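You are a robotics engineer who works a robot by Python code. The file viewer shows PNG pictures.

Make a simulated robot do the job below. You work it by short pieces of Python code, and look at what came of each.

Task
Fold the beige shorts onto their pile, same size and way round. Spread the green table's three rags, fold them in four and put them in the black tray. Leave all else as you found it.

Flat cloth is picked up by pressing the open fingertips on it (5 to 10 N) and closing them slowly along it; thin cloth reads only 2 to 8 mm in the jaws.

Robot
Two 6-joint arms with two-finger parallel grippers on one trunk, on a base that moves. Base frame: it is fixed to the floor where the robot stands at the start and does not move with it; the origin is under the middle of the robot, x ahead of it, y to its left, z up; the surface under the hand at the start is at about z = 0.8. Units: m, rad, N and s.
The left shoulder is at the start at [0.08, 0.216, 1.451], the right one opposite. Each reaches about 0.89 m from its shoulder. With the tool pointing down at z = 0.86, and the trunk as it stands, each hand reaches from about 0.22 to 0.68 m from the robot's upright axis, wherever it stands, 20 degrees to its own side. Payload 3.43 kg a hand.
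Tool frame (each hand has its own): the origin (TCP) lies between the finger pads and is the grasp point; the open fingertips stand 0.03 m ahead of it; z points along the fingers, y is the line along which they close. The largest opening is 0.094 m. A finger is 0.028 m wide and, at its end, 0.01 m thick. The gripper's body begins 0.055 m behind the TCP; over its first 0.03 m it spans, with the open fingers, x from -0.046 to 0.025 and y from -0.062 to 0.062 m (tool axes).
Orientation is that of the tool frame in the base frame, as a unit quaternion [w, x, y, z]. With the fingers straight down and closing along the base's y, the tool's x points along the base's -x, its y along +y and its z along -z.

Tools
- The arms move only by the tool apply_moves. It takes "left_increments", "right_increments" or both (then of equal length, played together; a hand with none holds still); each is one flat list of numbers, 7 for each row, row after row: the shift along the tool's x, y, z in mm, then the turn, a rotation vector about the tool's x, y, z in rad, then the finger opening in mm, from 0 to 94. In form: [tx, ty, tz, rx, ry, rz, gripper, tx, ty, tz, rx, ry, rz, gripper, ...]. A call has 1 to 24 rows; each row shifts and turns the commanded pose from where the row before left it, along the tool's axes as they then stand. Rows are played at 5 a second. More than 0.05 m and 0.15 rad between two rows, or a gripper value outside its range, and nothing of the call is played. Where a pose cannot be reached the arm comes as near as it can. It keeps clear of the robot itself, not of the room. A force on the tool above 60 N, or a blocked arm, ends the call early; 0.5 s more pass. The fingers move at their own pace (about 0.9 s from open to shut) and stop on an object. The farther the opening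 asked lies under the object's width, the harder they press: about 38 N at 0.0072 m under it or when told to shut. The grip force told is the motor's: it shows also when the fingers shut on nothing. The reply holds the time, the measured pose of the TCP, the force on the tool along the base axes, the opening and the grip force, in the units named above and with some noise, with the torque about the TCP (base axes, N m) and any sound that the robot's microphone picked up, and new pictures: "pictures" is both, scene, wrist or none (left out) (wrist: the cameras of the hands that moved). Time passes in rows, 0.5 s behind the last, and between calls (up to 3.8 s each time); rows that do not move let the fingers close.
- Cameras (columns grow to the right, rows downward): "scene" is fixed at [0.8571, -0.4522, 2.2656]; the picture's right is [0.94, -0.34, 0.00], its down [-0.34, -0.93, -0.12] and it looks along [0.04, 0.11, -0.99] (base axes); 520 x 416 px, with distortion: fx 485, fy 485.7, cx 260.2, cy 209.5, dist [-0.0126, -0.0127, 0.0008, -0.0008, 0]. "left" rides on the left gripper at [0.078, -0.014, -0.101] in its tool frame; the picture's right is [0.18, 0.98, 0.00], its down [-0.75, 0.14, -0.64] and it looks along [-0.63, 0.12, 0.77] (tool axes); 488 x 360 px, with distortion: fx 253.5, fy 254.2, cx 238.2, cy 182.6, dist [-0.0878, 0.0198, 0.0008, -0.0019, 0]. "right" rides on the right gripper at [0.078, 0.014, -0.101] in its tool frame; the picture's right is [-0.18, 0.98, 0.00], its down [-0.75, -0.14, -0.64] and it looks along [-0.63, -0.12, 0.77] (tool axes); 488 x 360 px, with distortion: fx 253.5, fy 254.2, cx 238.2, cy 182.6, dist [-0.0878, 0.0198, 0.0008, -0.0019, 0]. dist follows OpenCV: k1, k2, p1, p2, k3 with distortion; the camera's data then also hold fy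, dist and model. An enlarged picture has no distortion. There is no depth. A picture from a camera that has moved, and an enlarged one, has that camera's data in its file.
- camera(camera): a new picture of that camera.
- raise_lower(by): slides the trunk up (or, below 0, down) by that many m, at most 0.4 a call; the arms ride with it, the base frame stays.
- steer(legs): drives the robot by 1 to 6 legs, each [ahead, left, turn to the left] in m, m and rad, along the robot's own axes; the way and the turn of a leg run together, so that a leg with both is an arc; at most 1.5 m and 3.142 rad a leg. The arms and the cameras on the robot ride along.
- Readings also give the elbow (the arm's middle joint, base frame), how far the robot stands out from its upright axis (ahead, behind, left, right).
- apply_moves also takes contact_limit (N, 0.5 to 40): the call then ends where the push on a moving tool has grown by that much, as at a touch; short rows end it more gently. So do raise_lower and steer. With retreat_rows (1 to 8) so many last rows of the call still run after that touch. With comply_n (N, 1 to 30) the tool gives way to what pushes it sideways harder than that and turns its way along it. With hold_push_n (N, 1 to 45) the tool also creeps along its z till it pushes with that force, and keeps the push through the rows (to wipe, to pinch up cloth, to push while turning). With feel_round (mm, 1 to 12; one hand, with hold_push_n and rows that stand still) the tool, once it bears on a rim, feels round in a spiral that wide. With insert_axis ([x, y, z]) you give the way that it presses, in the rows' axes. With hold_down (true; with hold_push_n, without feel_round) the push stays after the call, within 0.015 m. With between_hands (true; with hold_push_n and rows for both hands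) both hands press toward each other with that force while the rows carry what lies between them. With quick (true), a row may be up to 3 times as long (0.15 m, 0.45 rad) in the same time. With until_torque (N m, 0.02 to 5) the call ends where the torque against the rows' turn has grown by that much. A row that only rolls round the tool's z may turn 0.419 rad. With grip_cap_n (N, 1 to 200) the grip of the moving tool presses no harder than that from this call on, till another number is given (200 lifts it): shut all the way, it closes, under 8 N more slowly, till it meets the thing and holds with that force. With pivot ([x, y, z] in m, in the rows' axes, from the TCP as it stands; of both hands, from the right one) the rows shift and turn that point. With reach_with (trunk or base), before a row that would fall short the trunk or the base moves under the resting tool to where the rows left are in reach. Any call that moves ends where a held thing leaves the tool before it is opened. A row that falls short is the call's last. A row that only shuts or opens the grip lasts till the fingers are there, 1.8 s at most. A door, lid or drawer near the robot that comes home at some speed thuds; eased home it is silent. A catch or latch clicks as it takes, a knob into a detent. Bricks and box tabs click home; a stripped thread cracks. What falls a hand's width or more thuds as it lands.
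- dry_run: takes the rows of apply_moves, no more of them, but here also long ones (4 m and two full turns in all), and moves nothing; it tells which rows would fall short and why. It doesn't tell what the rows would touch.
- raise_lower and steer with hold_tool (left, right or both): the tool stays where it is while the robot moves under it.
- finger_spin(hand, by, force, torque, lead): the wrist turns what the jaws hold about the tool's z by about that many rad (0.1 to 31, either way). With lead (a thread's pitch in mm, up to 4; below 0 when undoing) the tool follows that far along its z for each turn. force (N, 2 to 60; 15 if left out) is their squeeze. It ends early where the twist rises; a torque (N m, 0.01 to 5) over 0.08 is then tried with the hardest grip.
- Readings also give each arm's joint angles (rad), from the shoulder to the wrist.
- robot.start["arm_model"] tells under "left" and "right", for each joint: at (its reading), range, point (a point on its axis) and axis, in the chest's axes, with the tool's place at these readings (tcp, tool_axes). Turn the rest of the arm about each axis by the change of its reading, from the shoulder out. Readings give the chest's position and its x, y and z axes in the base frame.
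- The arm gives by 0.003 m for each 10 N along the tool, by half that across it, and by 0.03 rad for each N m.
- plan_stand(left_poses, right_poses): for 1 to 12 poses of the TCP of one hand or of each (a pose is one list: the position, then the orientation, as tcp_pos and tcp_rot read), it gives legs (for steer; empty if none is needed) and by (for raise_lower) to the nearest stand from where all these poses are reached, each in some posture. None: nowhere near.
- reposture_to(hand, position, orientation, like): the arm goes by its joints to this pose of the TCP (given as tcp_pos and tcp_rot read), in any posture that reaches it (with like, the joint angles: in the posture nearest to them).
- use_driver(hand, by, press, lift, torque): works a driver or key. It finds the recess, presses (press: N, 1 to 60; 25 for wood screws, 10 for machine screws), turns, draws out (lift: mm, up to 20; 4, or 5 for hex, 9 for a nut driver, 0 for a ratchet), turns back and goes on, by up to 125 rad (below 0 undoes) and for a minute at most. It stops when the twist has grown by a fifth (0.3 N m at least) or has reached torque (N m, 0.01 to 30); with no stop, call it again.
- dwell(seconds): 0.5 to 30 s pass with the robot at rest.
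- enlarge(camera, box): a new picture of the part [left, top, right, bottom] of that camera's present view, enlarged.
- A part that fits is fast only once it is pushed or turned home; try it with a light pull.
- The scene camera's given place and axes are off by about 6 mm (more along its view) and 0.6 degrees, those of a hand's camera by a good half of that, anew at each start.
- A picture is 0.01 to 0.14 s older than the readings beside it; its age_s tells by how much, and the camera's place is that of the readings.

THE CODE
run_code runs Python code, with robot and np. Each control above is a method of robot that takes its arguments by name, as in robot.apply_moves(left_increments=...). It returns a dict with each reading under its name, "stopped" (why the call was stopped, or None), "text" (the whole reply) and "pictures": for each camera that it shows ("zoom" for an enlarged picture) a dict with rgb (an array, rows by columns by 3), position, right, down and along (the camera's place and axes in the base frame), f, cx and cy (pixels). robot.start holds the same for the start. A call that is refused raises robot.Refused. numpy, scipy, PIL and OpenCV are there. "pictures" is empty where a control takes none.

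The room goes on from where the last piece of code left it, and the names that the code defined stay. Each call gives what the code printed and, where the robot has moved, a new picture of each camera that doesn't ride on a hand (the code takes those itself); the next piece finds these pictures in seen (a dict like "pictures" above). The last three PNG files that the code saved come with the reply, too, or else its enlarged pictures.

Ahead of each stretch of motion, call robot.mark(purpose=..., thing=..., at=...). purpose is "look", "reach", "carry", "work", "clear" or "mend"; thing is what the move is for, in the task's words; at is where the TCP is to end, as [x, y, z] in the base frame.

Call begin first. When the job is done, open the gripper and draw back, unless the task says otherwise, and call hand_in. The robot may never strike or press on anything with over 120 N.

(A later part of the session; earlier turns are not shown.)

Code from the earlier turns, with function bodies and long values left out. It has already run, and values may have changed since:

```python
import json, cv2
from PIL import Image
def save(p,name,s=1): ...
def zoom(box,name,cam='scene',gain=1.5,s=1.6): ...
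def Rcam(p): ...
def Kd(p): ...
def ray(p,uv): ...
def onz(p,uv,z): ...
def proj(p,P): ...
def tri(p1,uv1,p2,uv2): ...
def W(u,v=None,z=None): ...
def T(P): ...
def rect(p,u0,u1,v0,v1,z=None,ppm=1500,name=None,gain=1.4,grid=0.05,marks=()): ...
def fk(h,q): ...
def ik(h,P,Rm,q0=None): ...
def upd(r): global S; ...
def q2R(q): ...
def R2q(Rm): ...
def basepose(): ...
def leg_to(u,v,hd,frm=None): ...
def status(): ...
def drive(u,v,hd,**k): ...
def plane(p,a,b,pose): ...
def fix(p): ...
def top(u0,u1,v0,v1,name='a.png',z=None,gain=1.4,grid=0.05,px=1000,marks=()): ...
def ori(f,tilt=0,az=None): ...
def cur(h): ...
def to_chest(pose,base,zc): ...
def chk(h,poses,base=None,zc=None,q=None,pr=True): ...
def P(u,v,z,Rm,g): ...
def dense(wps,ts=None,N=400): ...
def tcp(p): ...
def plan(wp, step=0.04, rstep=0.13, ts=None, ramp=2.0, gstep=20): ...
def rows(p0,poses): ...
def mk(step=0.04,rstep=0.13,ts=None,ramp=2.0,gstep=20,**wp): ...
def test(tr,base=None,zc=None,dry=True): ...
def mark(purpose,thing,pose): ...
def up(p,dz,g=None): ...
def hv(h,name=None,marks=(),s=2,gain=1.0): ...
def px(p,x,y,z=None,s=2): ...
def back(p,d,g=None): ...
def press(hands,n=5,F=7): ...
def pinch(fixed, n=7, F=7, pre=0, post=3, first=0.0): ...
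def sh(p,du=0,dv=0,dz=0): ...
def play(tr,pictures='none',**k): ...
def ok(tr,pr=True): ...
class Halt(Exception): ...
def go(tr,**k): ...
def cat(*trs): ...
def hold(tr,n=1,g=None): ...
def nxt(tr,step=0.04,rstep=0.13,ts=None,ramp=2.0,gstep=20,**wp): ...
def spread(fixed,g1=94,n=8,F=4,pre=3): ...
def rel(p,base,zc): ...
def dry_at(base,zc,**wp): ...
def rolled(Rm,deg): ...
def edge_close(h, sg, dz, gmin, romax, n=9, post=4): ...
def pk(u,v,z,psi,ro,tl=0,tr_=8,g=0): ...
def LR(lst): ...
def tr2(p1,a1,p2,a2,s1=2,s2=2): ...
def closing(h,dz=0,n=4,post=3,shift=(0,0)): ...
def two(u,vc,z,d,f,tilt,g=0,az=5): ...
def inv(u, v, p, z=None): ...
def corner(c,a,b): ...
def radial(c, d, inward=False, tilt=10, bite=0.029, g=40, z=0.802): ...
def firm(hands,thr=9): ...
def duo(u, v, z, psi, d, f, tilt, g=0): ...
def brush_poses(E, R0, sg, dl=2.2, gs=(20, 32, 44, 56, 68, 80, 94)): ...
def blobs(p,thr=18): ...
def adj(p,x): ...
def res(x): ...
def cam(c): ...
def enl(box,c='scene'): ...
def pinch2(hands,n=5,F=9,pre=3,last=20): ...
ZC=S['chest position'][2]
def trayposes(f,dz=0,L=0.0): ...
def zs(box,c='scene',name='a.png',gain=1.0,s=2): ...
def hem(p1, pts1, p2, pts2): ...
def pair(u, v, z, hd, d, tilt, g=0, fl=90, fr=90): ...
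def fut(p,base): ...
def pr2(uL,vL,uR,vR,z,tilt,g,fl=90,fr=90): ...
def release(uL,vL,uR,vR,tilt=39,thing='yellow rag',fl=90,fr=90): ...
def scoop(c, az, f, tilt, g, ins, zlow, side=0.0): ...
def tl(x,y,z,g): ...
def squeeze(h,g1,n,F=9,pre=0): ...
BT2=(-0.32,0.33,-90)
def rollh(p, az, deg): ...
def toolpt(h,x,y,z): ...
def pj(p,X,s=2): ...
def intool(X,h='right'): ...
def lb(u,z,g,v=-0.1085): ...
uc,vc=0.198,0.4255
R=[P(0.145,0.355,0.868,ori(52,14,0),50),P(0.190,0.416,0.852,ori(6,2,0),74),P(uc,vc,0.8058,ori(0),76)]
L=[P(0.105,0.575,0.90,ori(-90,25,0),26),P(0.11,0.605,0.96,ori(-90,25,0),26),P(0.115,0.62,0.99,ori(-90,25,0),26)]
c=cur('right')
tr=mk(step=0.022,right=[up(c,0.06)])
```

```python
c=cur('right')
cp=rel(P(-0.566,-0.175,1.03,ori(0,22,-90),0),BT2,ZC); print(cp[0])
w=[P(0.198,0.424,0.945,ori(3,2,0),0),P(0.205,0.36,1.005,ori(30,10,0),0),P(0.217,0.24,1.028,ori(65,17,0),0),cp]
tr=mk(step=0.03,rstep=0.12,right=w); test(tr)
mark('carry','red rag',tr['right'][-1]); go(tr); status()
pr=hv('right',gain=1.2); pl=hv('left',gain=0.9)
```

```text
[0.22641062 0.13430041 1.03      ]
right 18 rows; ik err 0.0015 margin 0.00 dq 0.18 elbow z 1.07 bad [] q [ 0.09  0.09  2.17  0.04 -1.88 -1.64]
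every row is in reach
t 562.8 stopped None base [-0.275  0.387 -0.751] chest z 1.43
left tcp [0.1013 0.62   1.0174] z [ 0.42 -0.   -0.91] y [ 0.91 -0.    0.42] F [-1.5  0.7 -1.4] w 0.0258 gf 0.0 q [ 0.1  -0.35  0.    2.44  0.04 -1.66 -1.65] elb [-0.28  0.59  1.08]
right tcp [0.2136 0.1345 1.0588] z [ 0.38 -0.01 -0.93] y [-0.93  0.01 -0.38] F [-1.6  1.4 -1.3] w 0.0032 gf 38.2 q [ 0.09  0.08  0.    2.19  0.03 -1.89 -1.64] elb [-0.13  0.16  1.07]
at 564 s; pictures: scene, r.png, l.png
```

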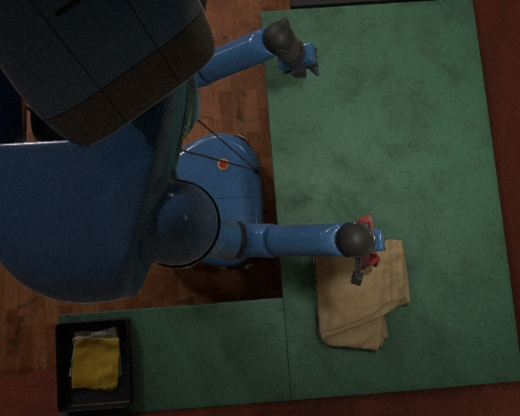

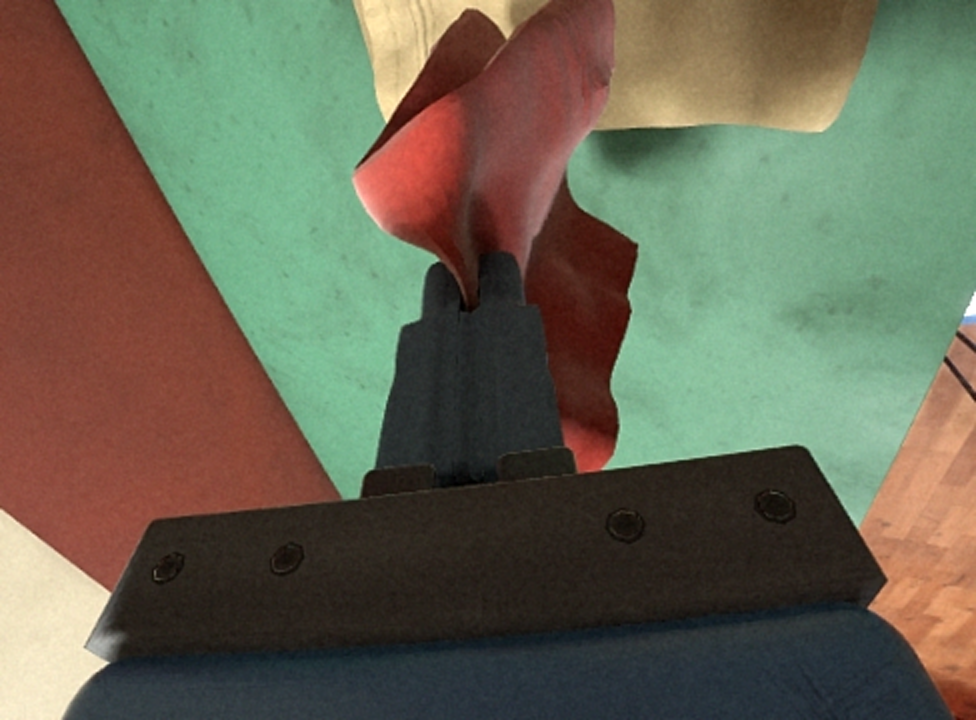

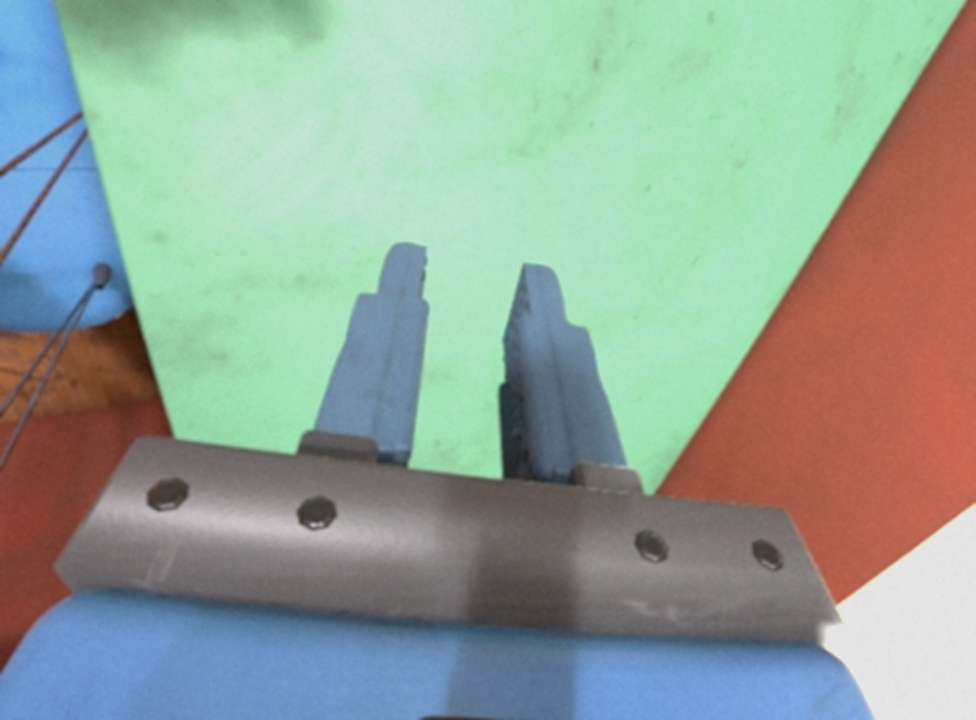

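```python
mark('carry','red rag',P(-0.566,-0.175,1.03,ori(0,22,-90),0)); r=drive(*BT2); status()
pr=hv('right',gain=1.6); pl=hv('left',gain=1.2)
ps=zs([25,300,165,416],'scene','a.png',gain=2.2)
```

```text
t 567.8 stopped None base [ -0.315   0.328 -89.617] chest z 1.43
left tcp [-0.0779 -0.0386  1.0172] z [ 0.   -0.42 -0.91] y [ 0.02 -0.91  0.42] F [0.7 1.5 0.1] w 0.0258 gf 0.1 q [ 0.1  -0.35  0.    2.44  0.04 -1.66 -1.65] elb [-0.11  0.34  1.08]
right tcp [-0.561  -0.1595  1.0586] z [-0.01 -0.38 -0.93] y [-0.    0.93 -0.38] F [ 0.9 -0.2  0. ] w 0.0032 gf 38.2 q [ 0.09  0.08  0.    2.19  0.03 -1.89 -1.65] elb [-0.54  0.18  1.07]
at 569 s; pictures: scene, r.png, l.png, a.png
```

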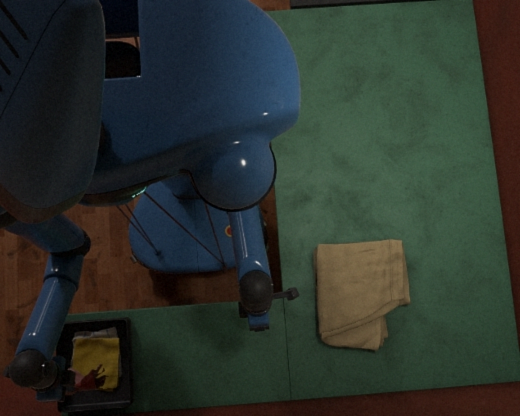

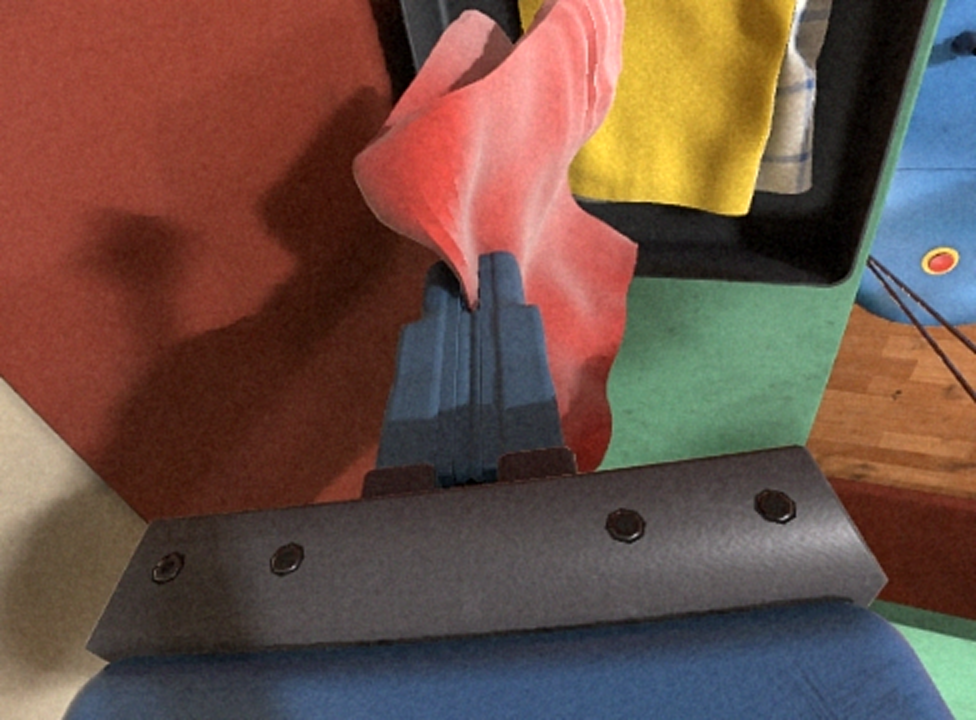

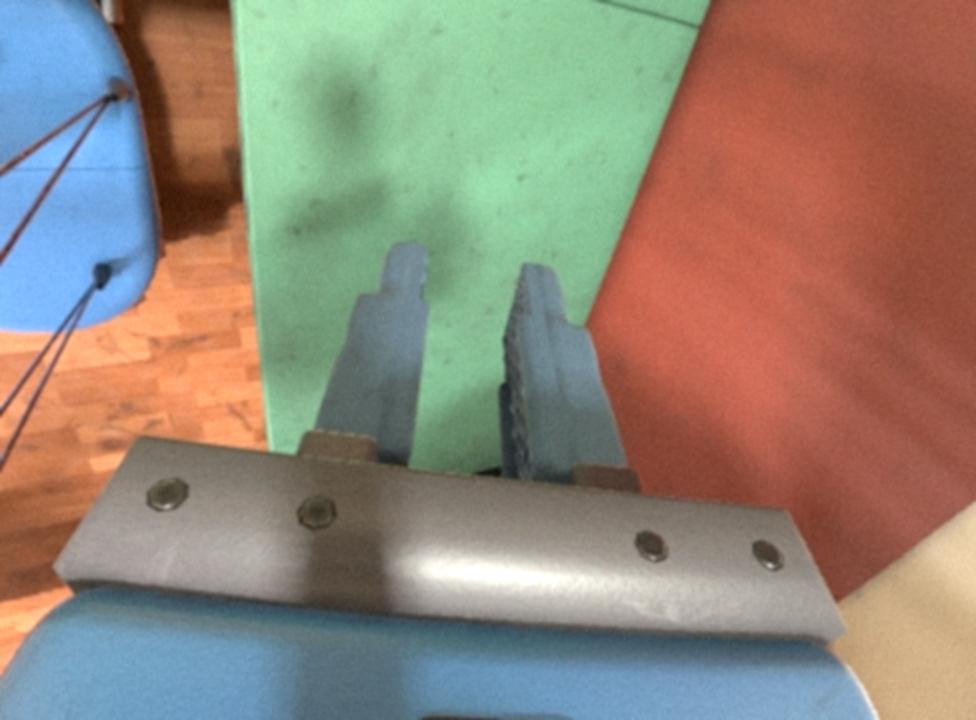

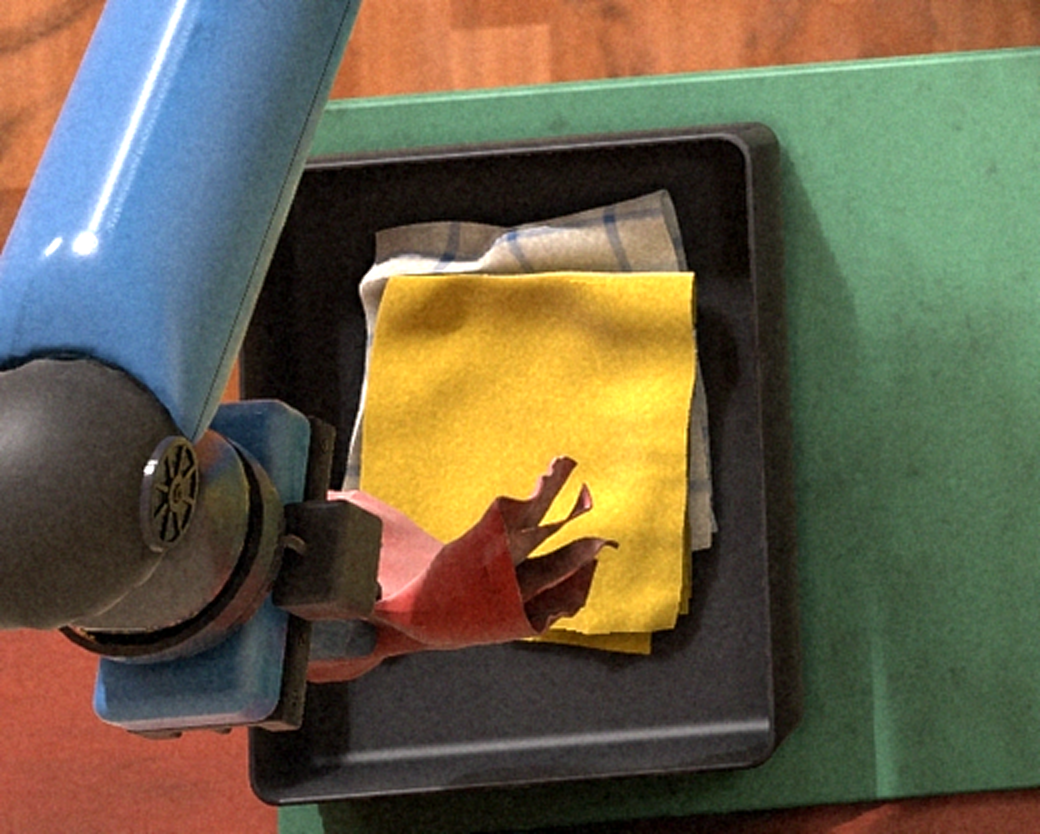

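```python
def sc(q,z): return (px(ps,*q,z)-[0.010,0.010,0]).round(4)
for z in (0.89,0.905,0.92,0.935):
    print(z,sc((565,460),z),px(pr,637,243,z),'|',sc((587,490),z)[:2],sc((618,545),z)[:2],sc((598,565),z)[:2],'|',px(pr,475,10,z)[:2],px(pr,620,5,z)[:2])
for z in (0.815,0.83): print(z,sc((693,272),z),px(pr,748,213,z),sc((388,275),z),sc((678,628),z),sc((650,653),z))
print('rim',px(pr,850,283,0.845),sc((752,140),0.845),sc((772,760),0.845),sc((255,800),0.845))
print(cur('right')[0])
```

```text
0.89 [-0.5285 -0.1455  0.89  ] [-0.5113 -0.1477  0.89  ] | [-0.5205 -0.1574] [-0.5094 -0.1788] [-0.5174 -0.1856] | [-0.6268 -0.2185] [-0.6201 -0.1542]
0.905 [-0.5236 -0.1429  0.905 ] [-0.5191 -0.1456  0.905 ] | [-0.5157 -0.1546] [-0.5048 -0.1758] [-0.5126 -0.1826] | [-0.6277 -0.2121] [-0.6214 -0.1517]
0.92 [-0.5187 -0.1403  0.92  ] [-0.527  -0.1435  0.92  ] | [-0.5109 -0.1519] [-0.5001 -0.1729] [-0.5079 -0.1796] | [-0.6286 -0.2057] [-0.6227 -0.1491]
0.935 [-0.5139 -0.1377  0.935 ] [-0.5348 -0.1413  0.935 ] | [-0.5061 -0.1492] [-0.4955 -0.1699] [-0.5031 -0.1765] | [-0.6295 -0.1993] [-0.624  -0.1466]
0.815 [-0.498  -0.0879  0.815 ] [-0.4951 -0.0911  0.815 ] [-0.6219 -0.0796  0.815 ] [-0.5099 -0.2279  0.815 ] [-0.5216 -0.2368  0.815 ]
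0.83 [-0.4937 -0.086   0.83  ] [-0.5018 -0.0921  0.83  ] [-0.6163 -0.0778  0.83  ] [-0.5055 -0.2246  0.83  ] [-0.517  -0.2334  0.83  ]
rim [-0.4677 -0.0331  0.845 ] [-0.4636 -0.0341  0.845 ] [-0.4663 -0.2744  0.845 ] [-0.6693 -0.2738  0.845 ]
[-0.56119179 -0.17073473  1.03079584]
at 569 s; pictures: none, as the robot has not moved
```

```python
u=-0.562
pts=[(-0.212,1.003,23),(-0.234,0.963,24),(-0.229,0.939,25),(-0.199,0.926,27),(-0.160,0.906,30),(-0.126,0.880,33),(-0.104,0.857,36),(-0.093,0.842,37)]
w=[P(u,v_,z_,ori(0,t_,-90),0) for v_,z_,t_ in pts]
tr=mk(step=0.018,rstep=0.1,right=w); test(tr)
mark('carry','red rag',tr['right'][-1]); go(tr); status()
pr=hv('right',gain=1.6)
ps=zs([25,300,165,416],'scene','a.png',gain=2.2)
```

```text
right 18 rows; ik err 0.0000 margin 0.13 dq 0.09 elbow z 1.07 bad [] q [ 0.17 -0.42  1.94  0.12 -0.88 -1.78]
every row is in reach
t 572.6 stopped None base [ -0.315   0.328 -89.732] chest z 1.43
left tcp [-0.0784 -0.0386  1.0173] z [ 0.   -0.42 -0.91] y [ 0.02 -0.91  0.42] F [0.7 1.3 0.1] w 0.0258 gf 0.0 q [ 0.1  -0.35  0.    2.44  0.04 -1.66 -1.65] elb [-0.11  0.34  1.08]
right tcp [-0.5622 -0.0746  0.8656] z [-0.  -0.6 -0.8] y [ 0.   0.8 -0.6] F [-0.1  1.   0.1] w 0.0032 gf 37.8 q [ 0.15 -0.42  0.    1.93  0.11 -0.88 -1.75] elb [-0.52  0.36  1.08]
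at 573 s; pictures: scene, r.png, a.png
```

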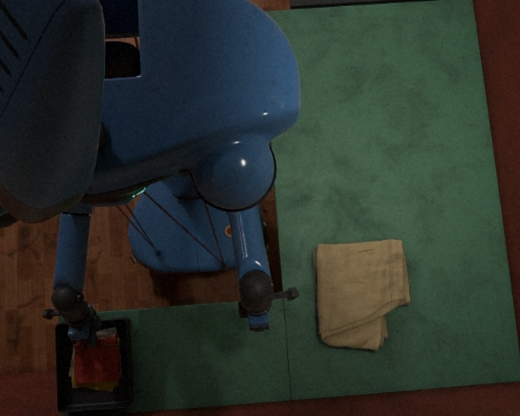

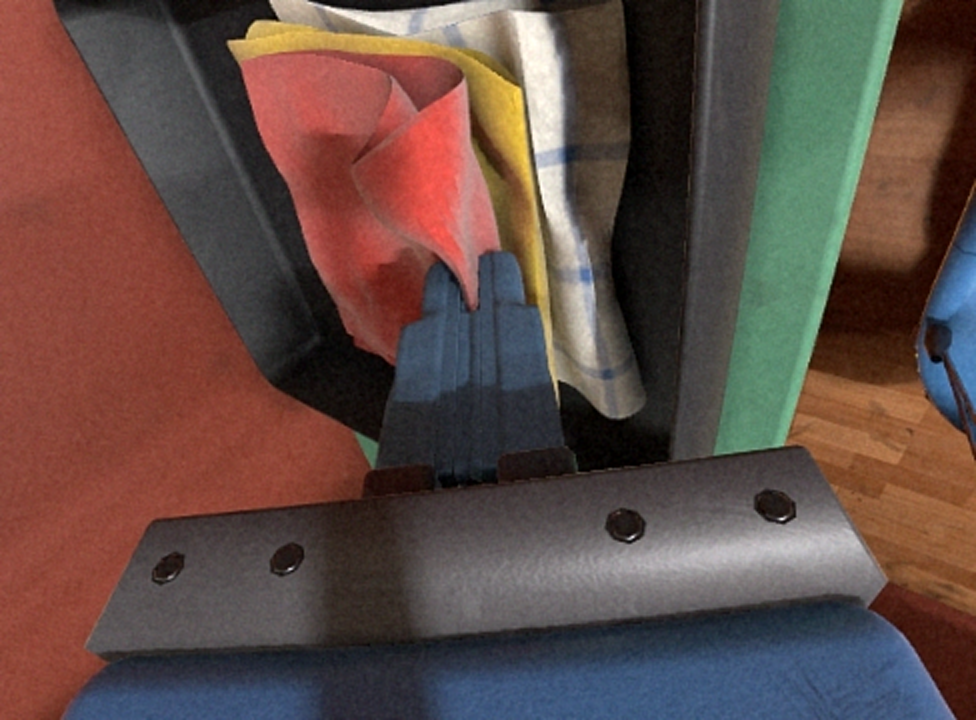

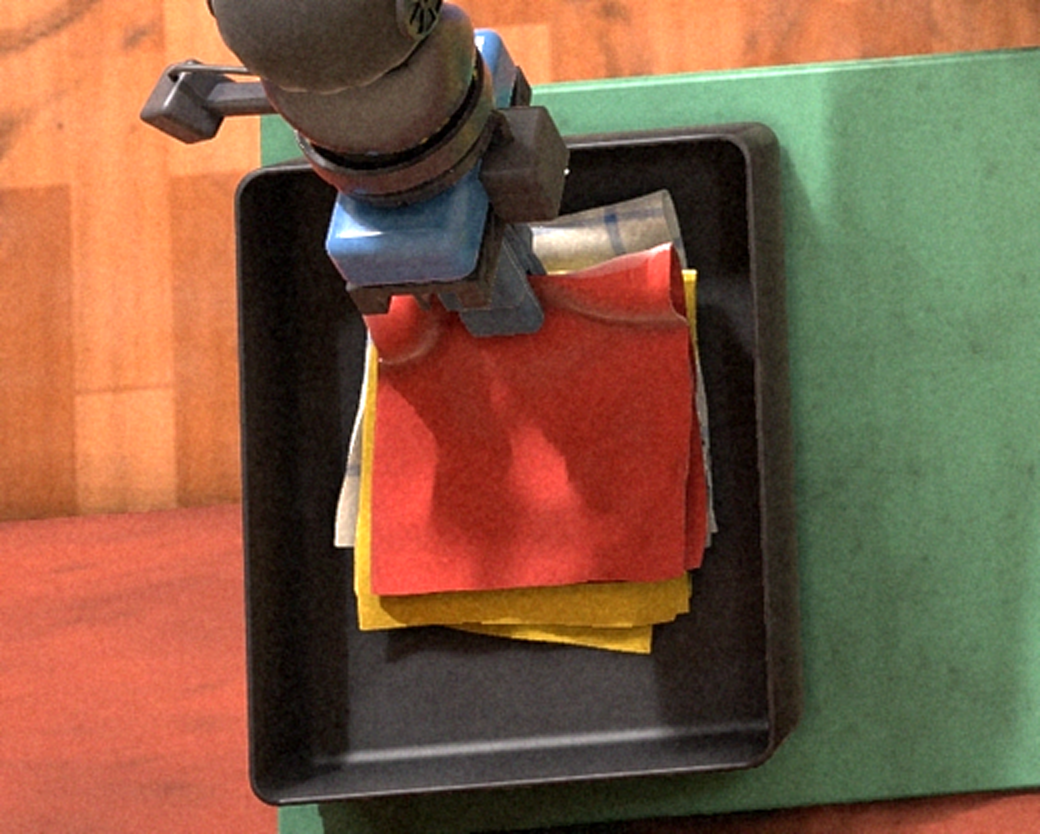

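```python
w=[P(u,-0.090,0.8435,ori(0,37,-90),14),P(u,-0.072,0.851,ori(0,35,-90),20),P(u,-0.055,0.884,ori(0,30,-90),26)]
tr=mk(step=0.018,ts=[0,0.25,0.58,1],gstep=8,ramp=1.5,right=w); test(tr)
mark('clear','red rag',tr['right'][-1]); go(tr); status()
pr=hv('right',gain=1.6)
ps=zs([25,300,165,416],'scene','a.png',gain=2.2)
```

```text
right 6 rows; ik err 0.0000 margin 0.42 dq 0.10 elbow z 1.08 bad [] q [ 0.18 -0.47  2.15  0.09 -1.16 -1.76]
every row is in reach
t 574.3 stopped None base [ -0.315   0.328 -89.617] chest z 1.43
left tcp [-0.0784 -0.0384  1.0173] z [ 0.   -0.42 -0.91] y [ 0.02 -0.91  0.42] F [0.6 1.3 0.2] w 0.0258 gf 0.0 q [ 0.1  -0.35  0.    2.44  0.04 -1.66 -1.65] elb [-0.11  0.34  1.08]
right tcp [-0.5628 -0.0397  0.9112] z [ 0.   -0.5  -0.87] y [-0.    0.87 -0.5 ] F [ 1.1  0.7 -0.4] w 0.0249 gf 0.0 q [ 0.17 -0.46  0.    2.15  0.09 -1.18 -1.75] elb [-0.51  0.38  1.09]
at 574 s; pictures: scene, r.png, a.png
```

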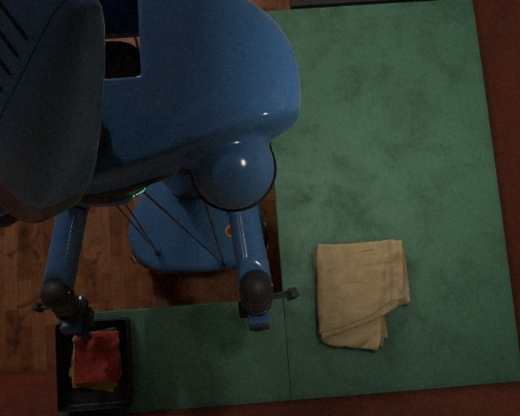

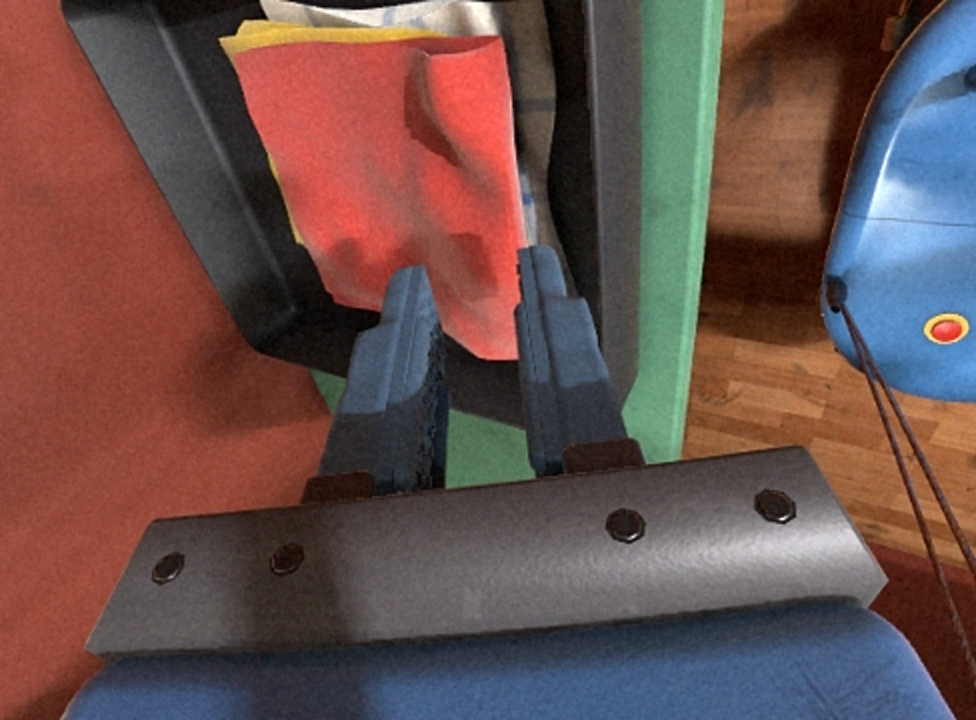

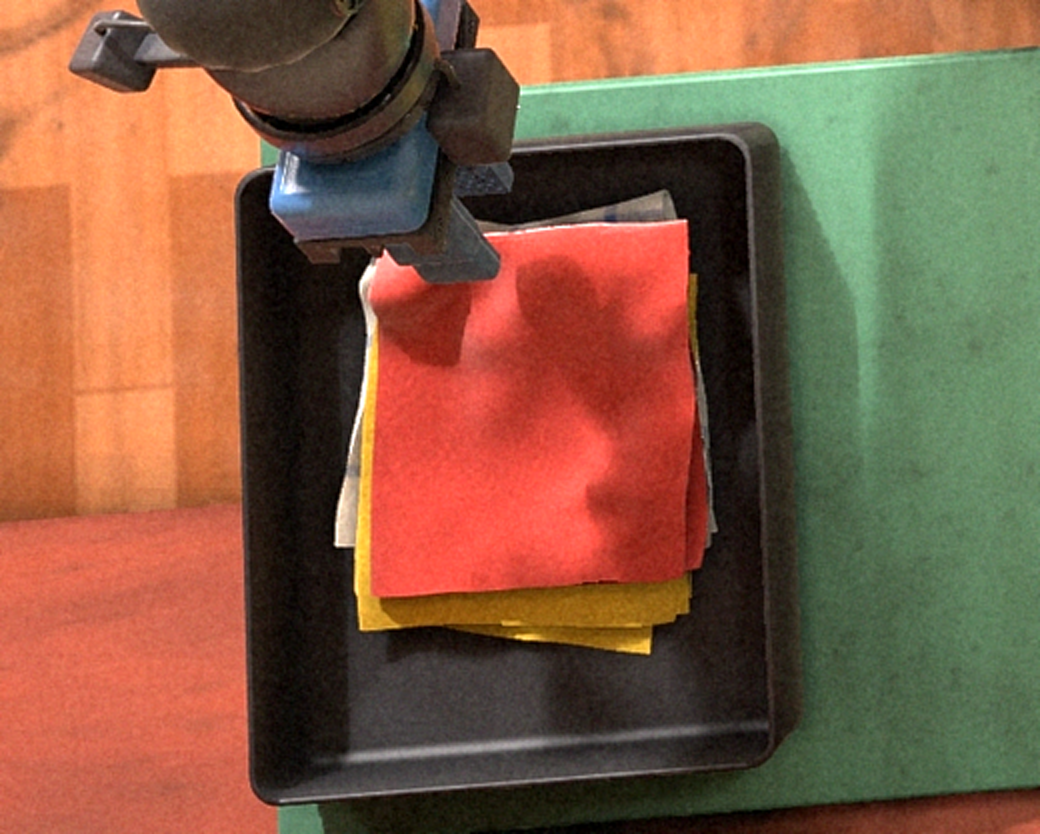

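```python
w=[P(u,-0.047,0.93,ori(0,27,-90),26),P(u,-0.047,0.99,ori(0,25,-90),26)]
tr=mk(step=0.035,right=w); test(tr)
mark('clear','red rag',tr['right'][-1]); go(tr); status()
pr=hv('right',gain=1.6)
ps=zs([45,315,145,416],'scene','a.png',gain=2.2)
p2=zs([295,225,430,365],'scene','b.png',gain=1.8)
```

```text
right 5 rows; ik err 0.0000 margin 0.11 dq 0.13 elbow z 1.08 bad [] q [ 0.17 -0.37  2.46  0.07 -1.65 -1.71]
every row is in reach
t 575.7 stopped None base [ -0.315   0.328 -89.732] chest z 1.43
left tcp [-0.0784 -0.0385  1.0173] z [ 0.   -0.42 -0.91] y [ 0.02 -0.91  0.42] F [0.6 1.3 0.1] w 0.0258 gf 0.1 q [ 0.1  -0.35  0.    2.44  0.04 -1.66 -1.65] elb [-0.11  0.34  1.08]
right tcp [-0.5622 -0.034   1.017 ] z [ 0.01 -0.43 -0.9 ] y [-0.    0.9  -0.43] F [0.5 0.2 0.1] w 0.0249 gf 0.0 q [ 0.16 -0.37  0.    2.45  0.08 -1.65 -1.71] elb [-0.52  0.34  1.08]
at 576 s; pictures: scene, r.png, a.png, b.png
```

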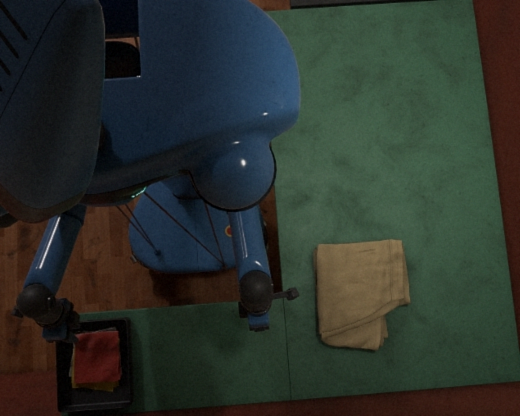

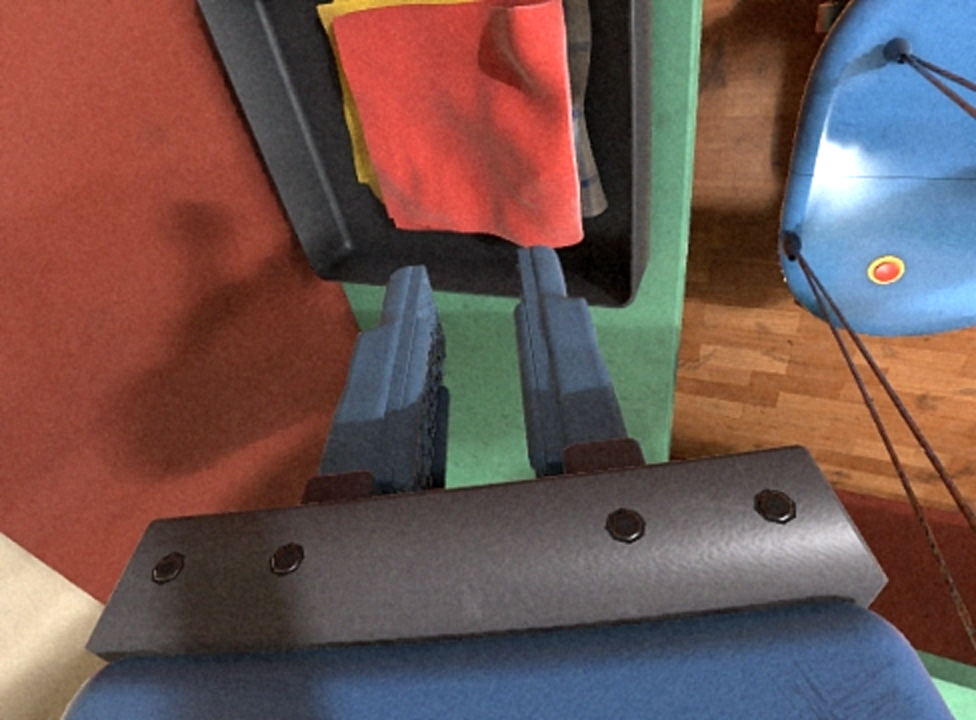

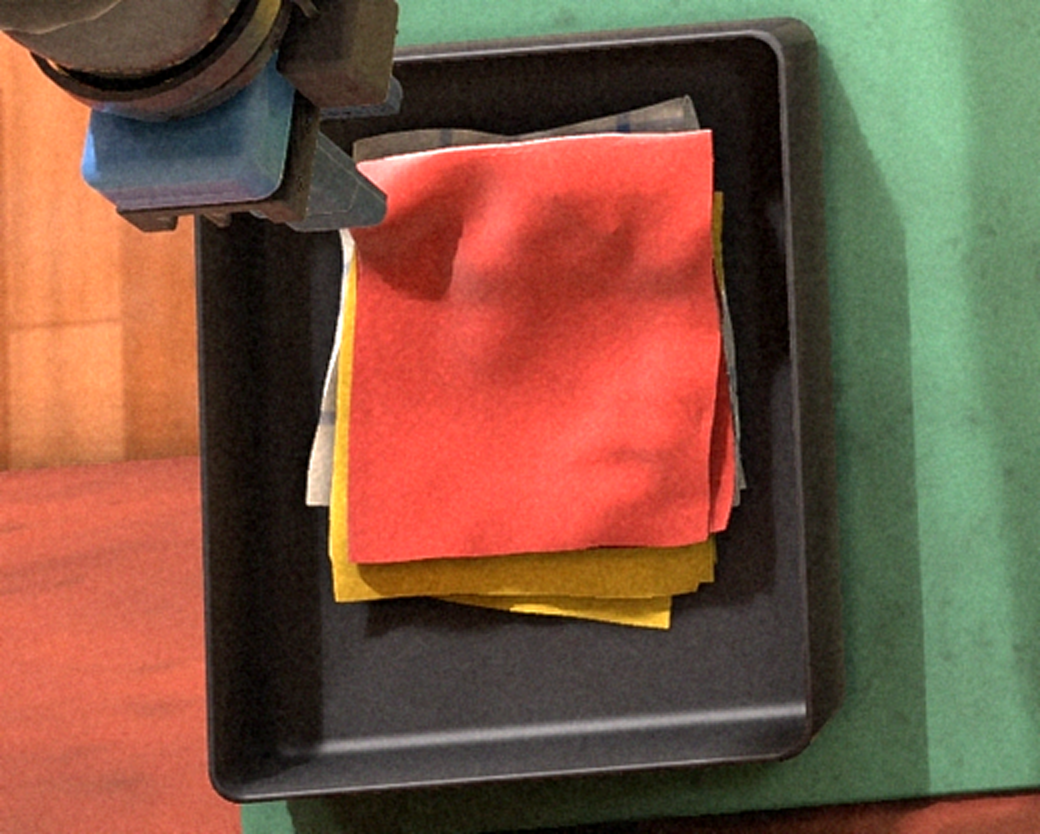

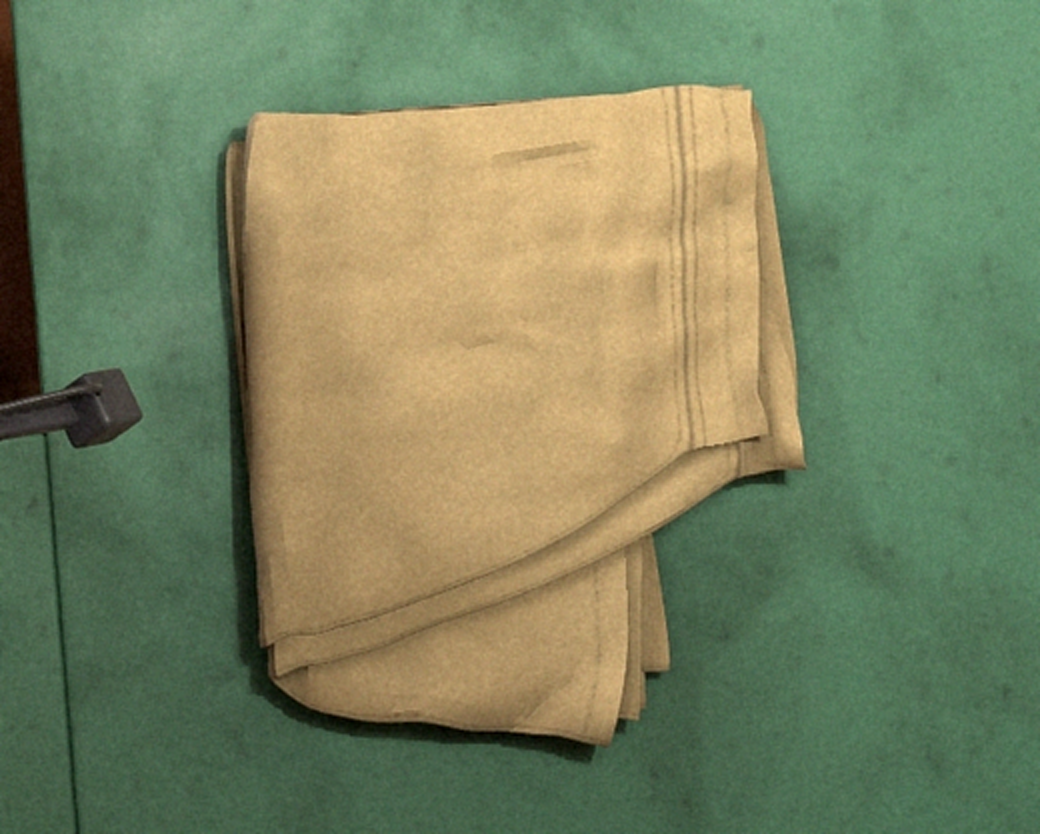

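```python
s0=robot.start['pictures']['scene']['rgb']; s1=cam('scene')['rgb']
im=np.hstack([s0,s1]).astype(float)*2.0
Image.fromarray(cv2.resize(np.clip(im,0,255).astype(np.uint8),None,fx=1.6,fy=1.6,interpolation=cv2.INTER_CUBIC)).save('a.png')
```

```text
at 576 s; pictures: a.png
```

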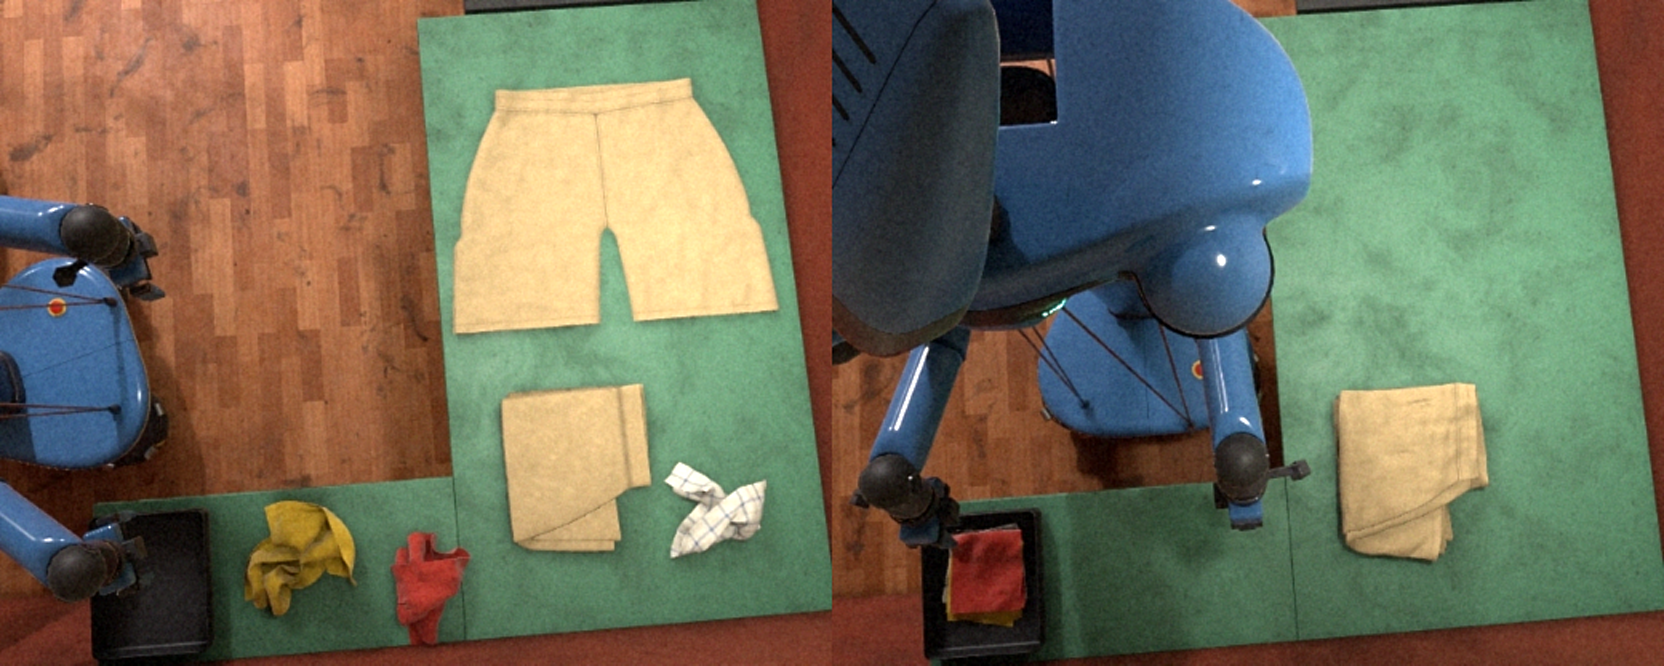

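Request:
hand_in()

```text
Handed in.
```

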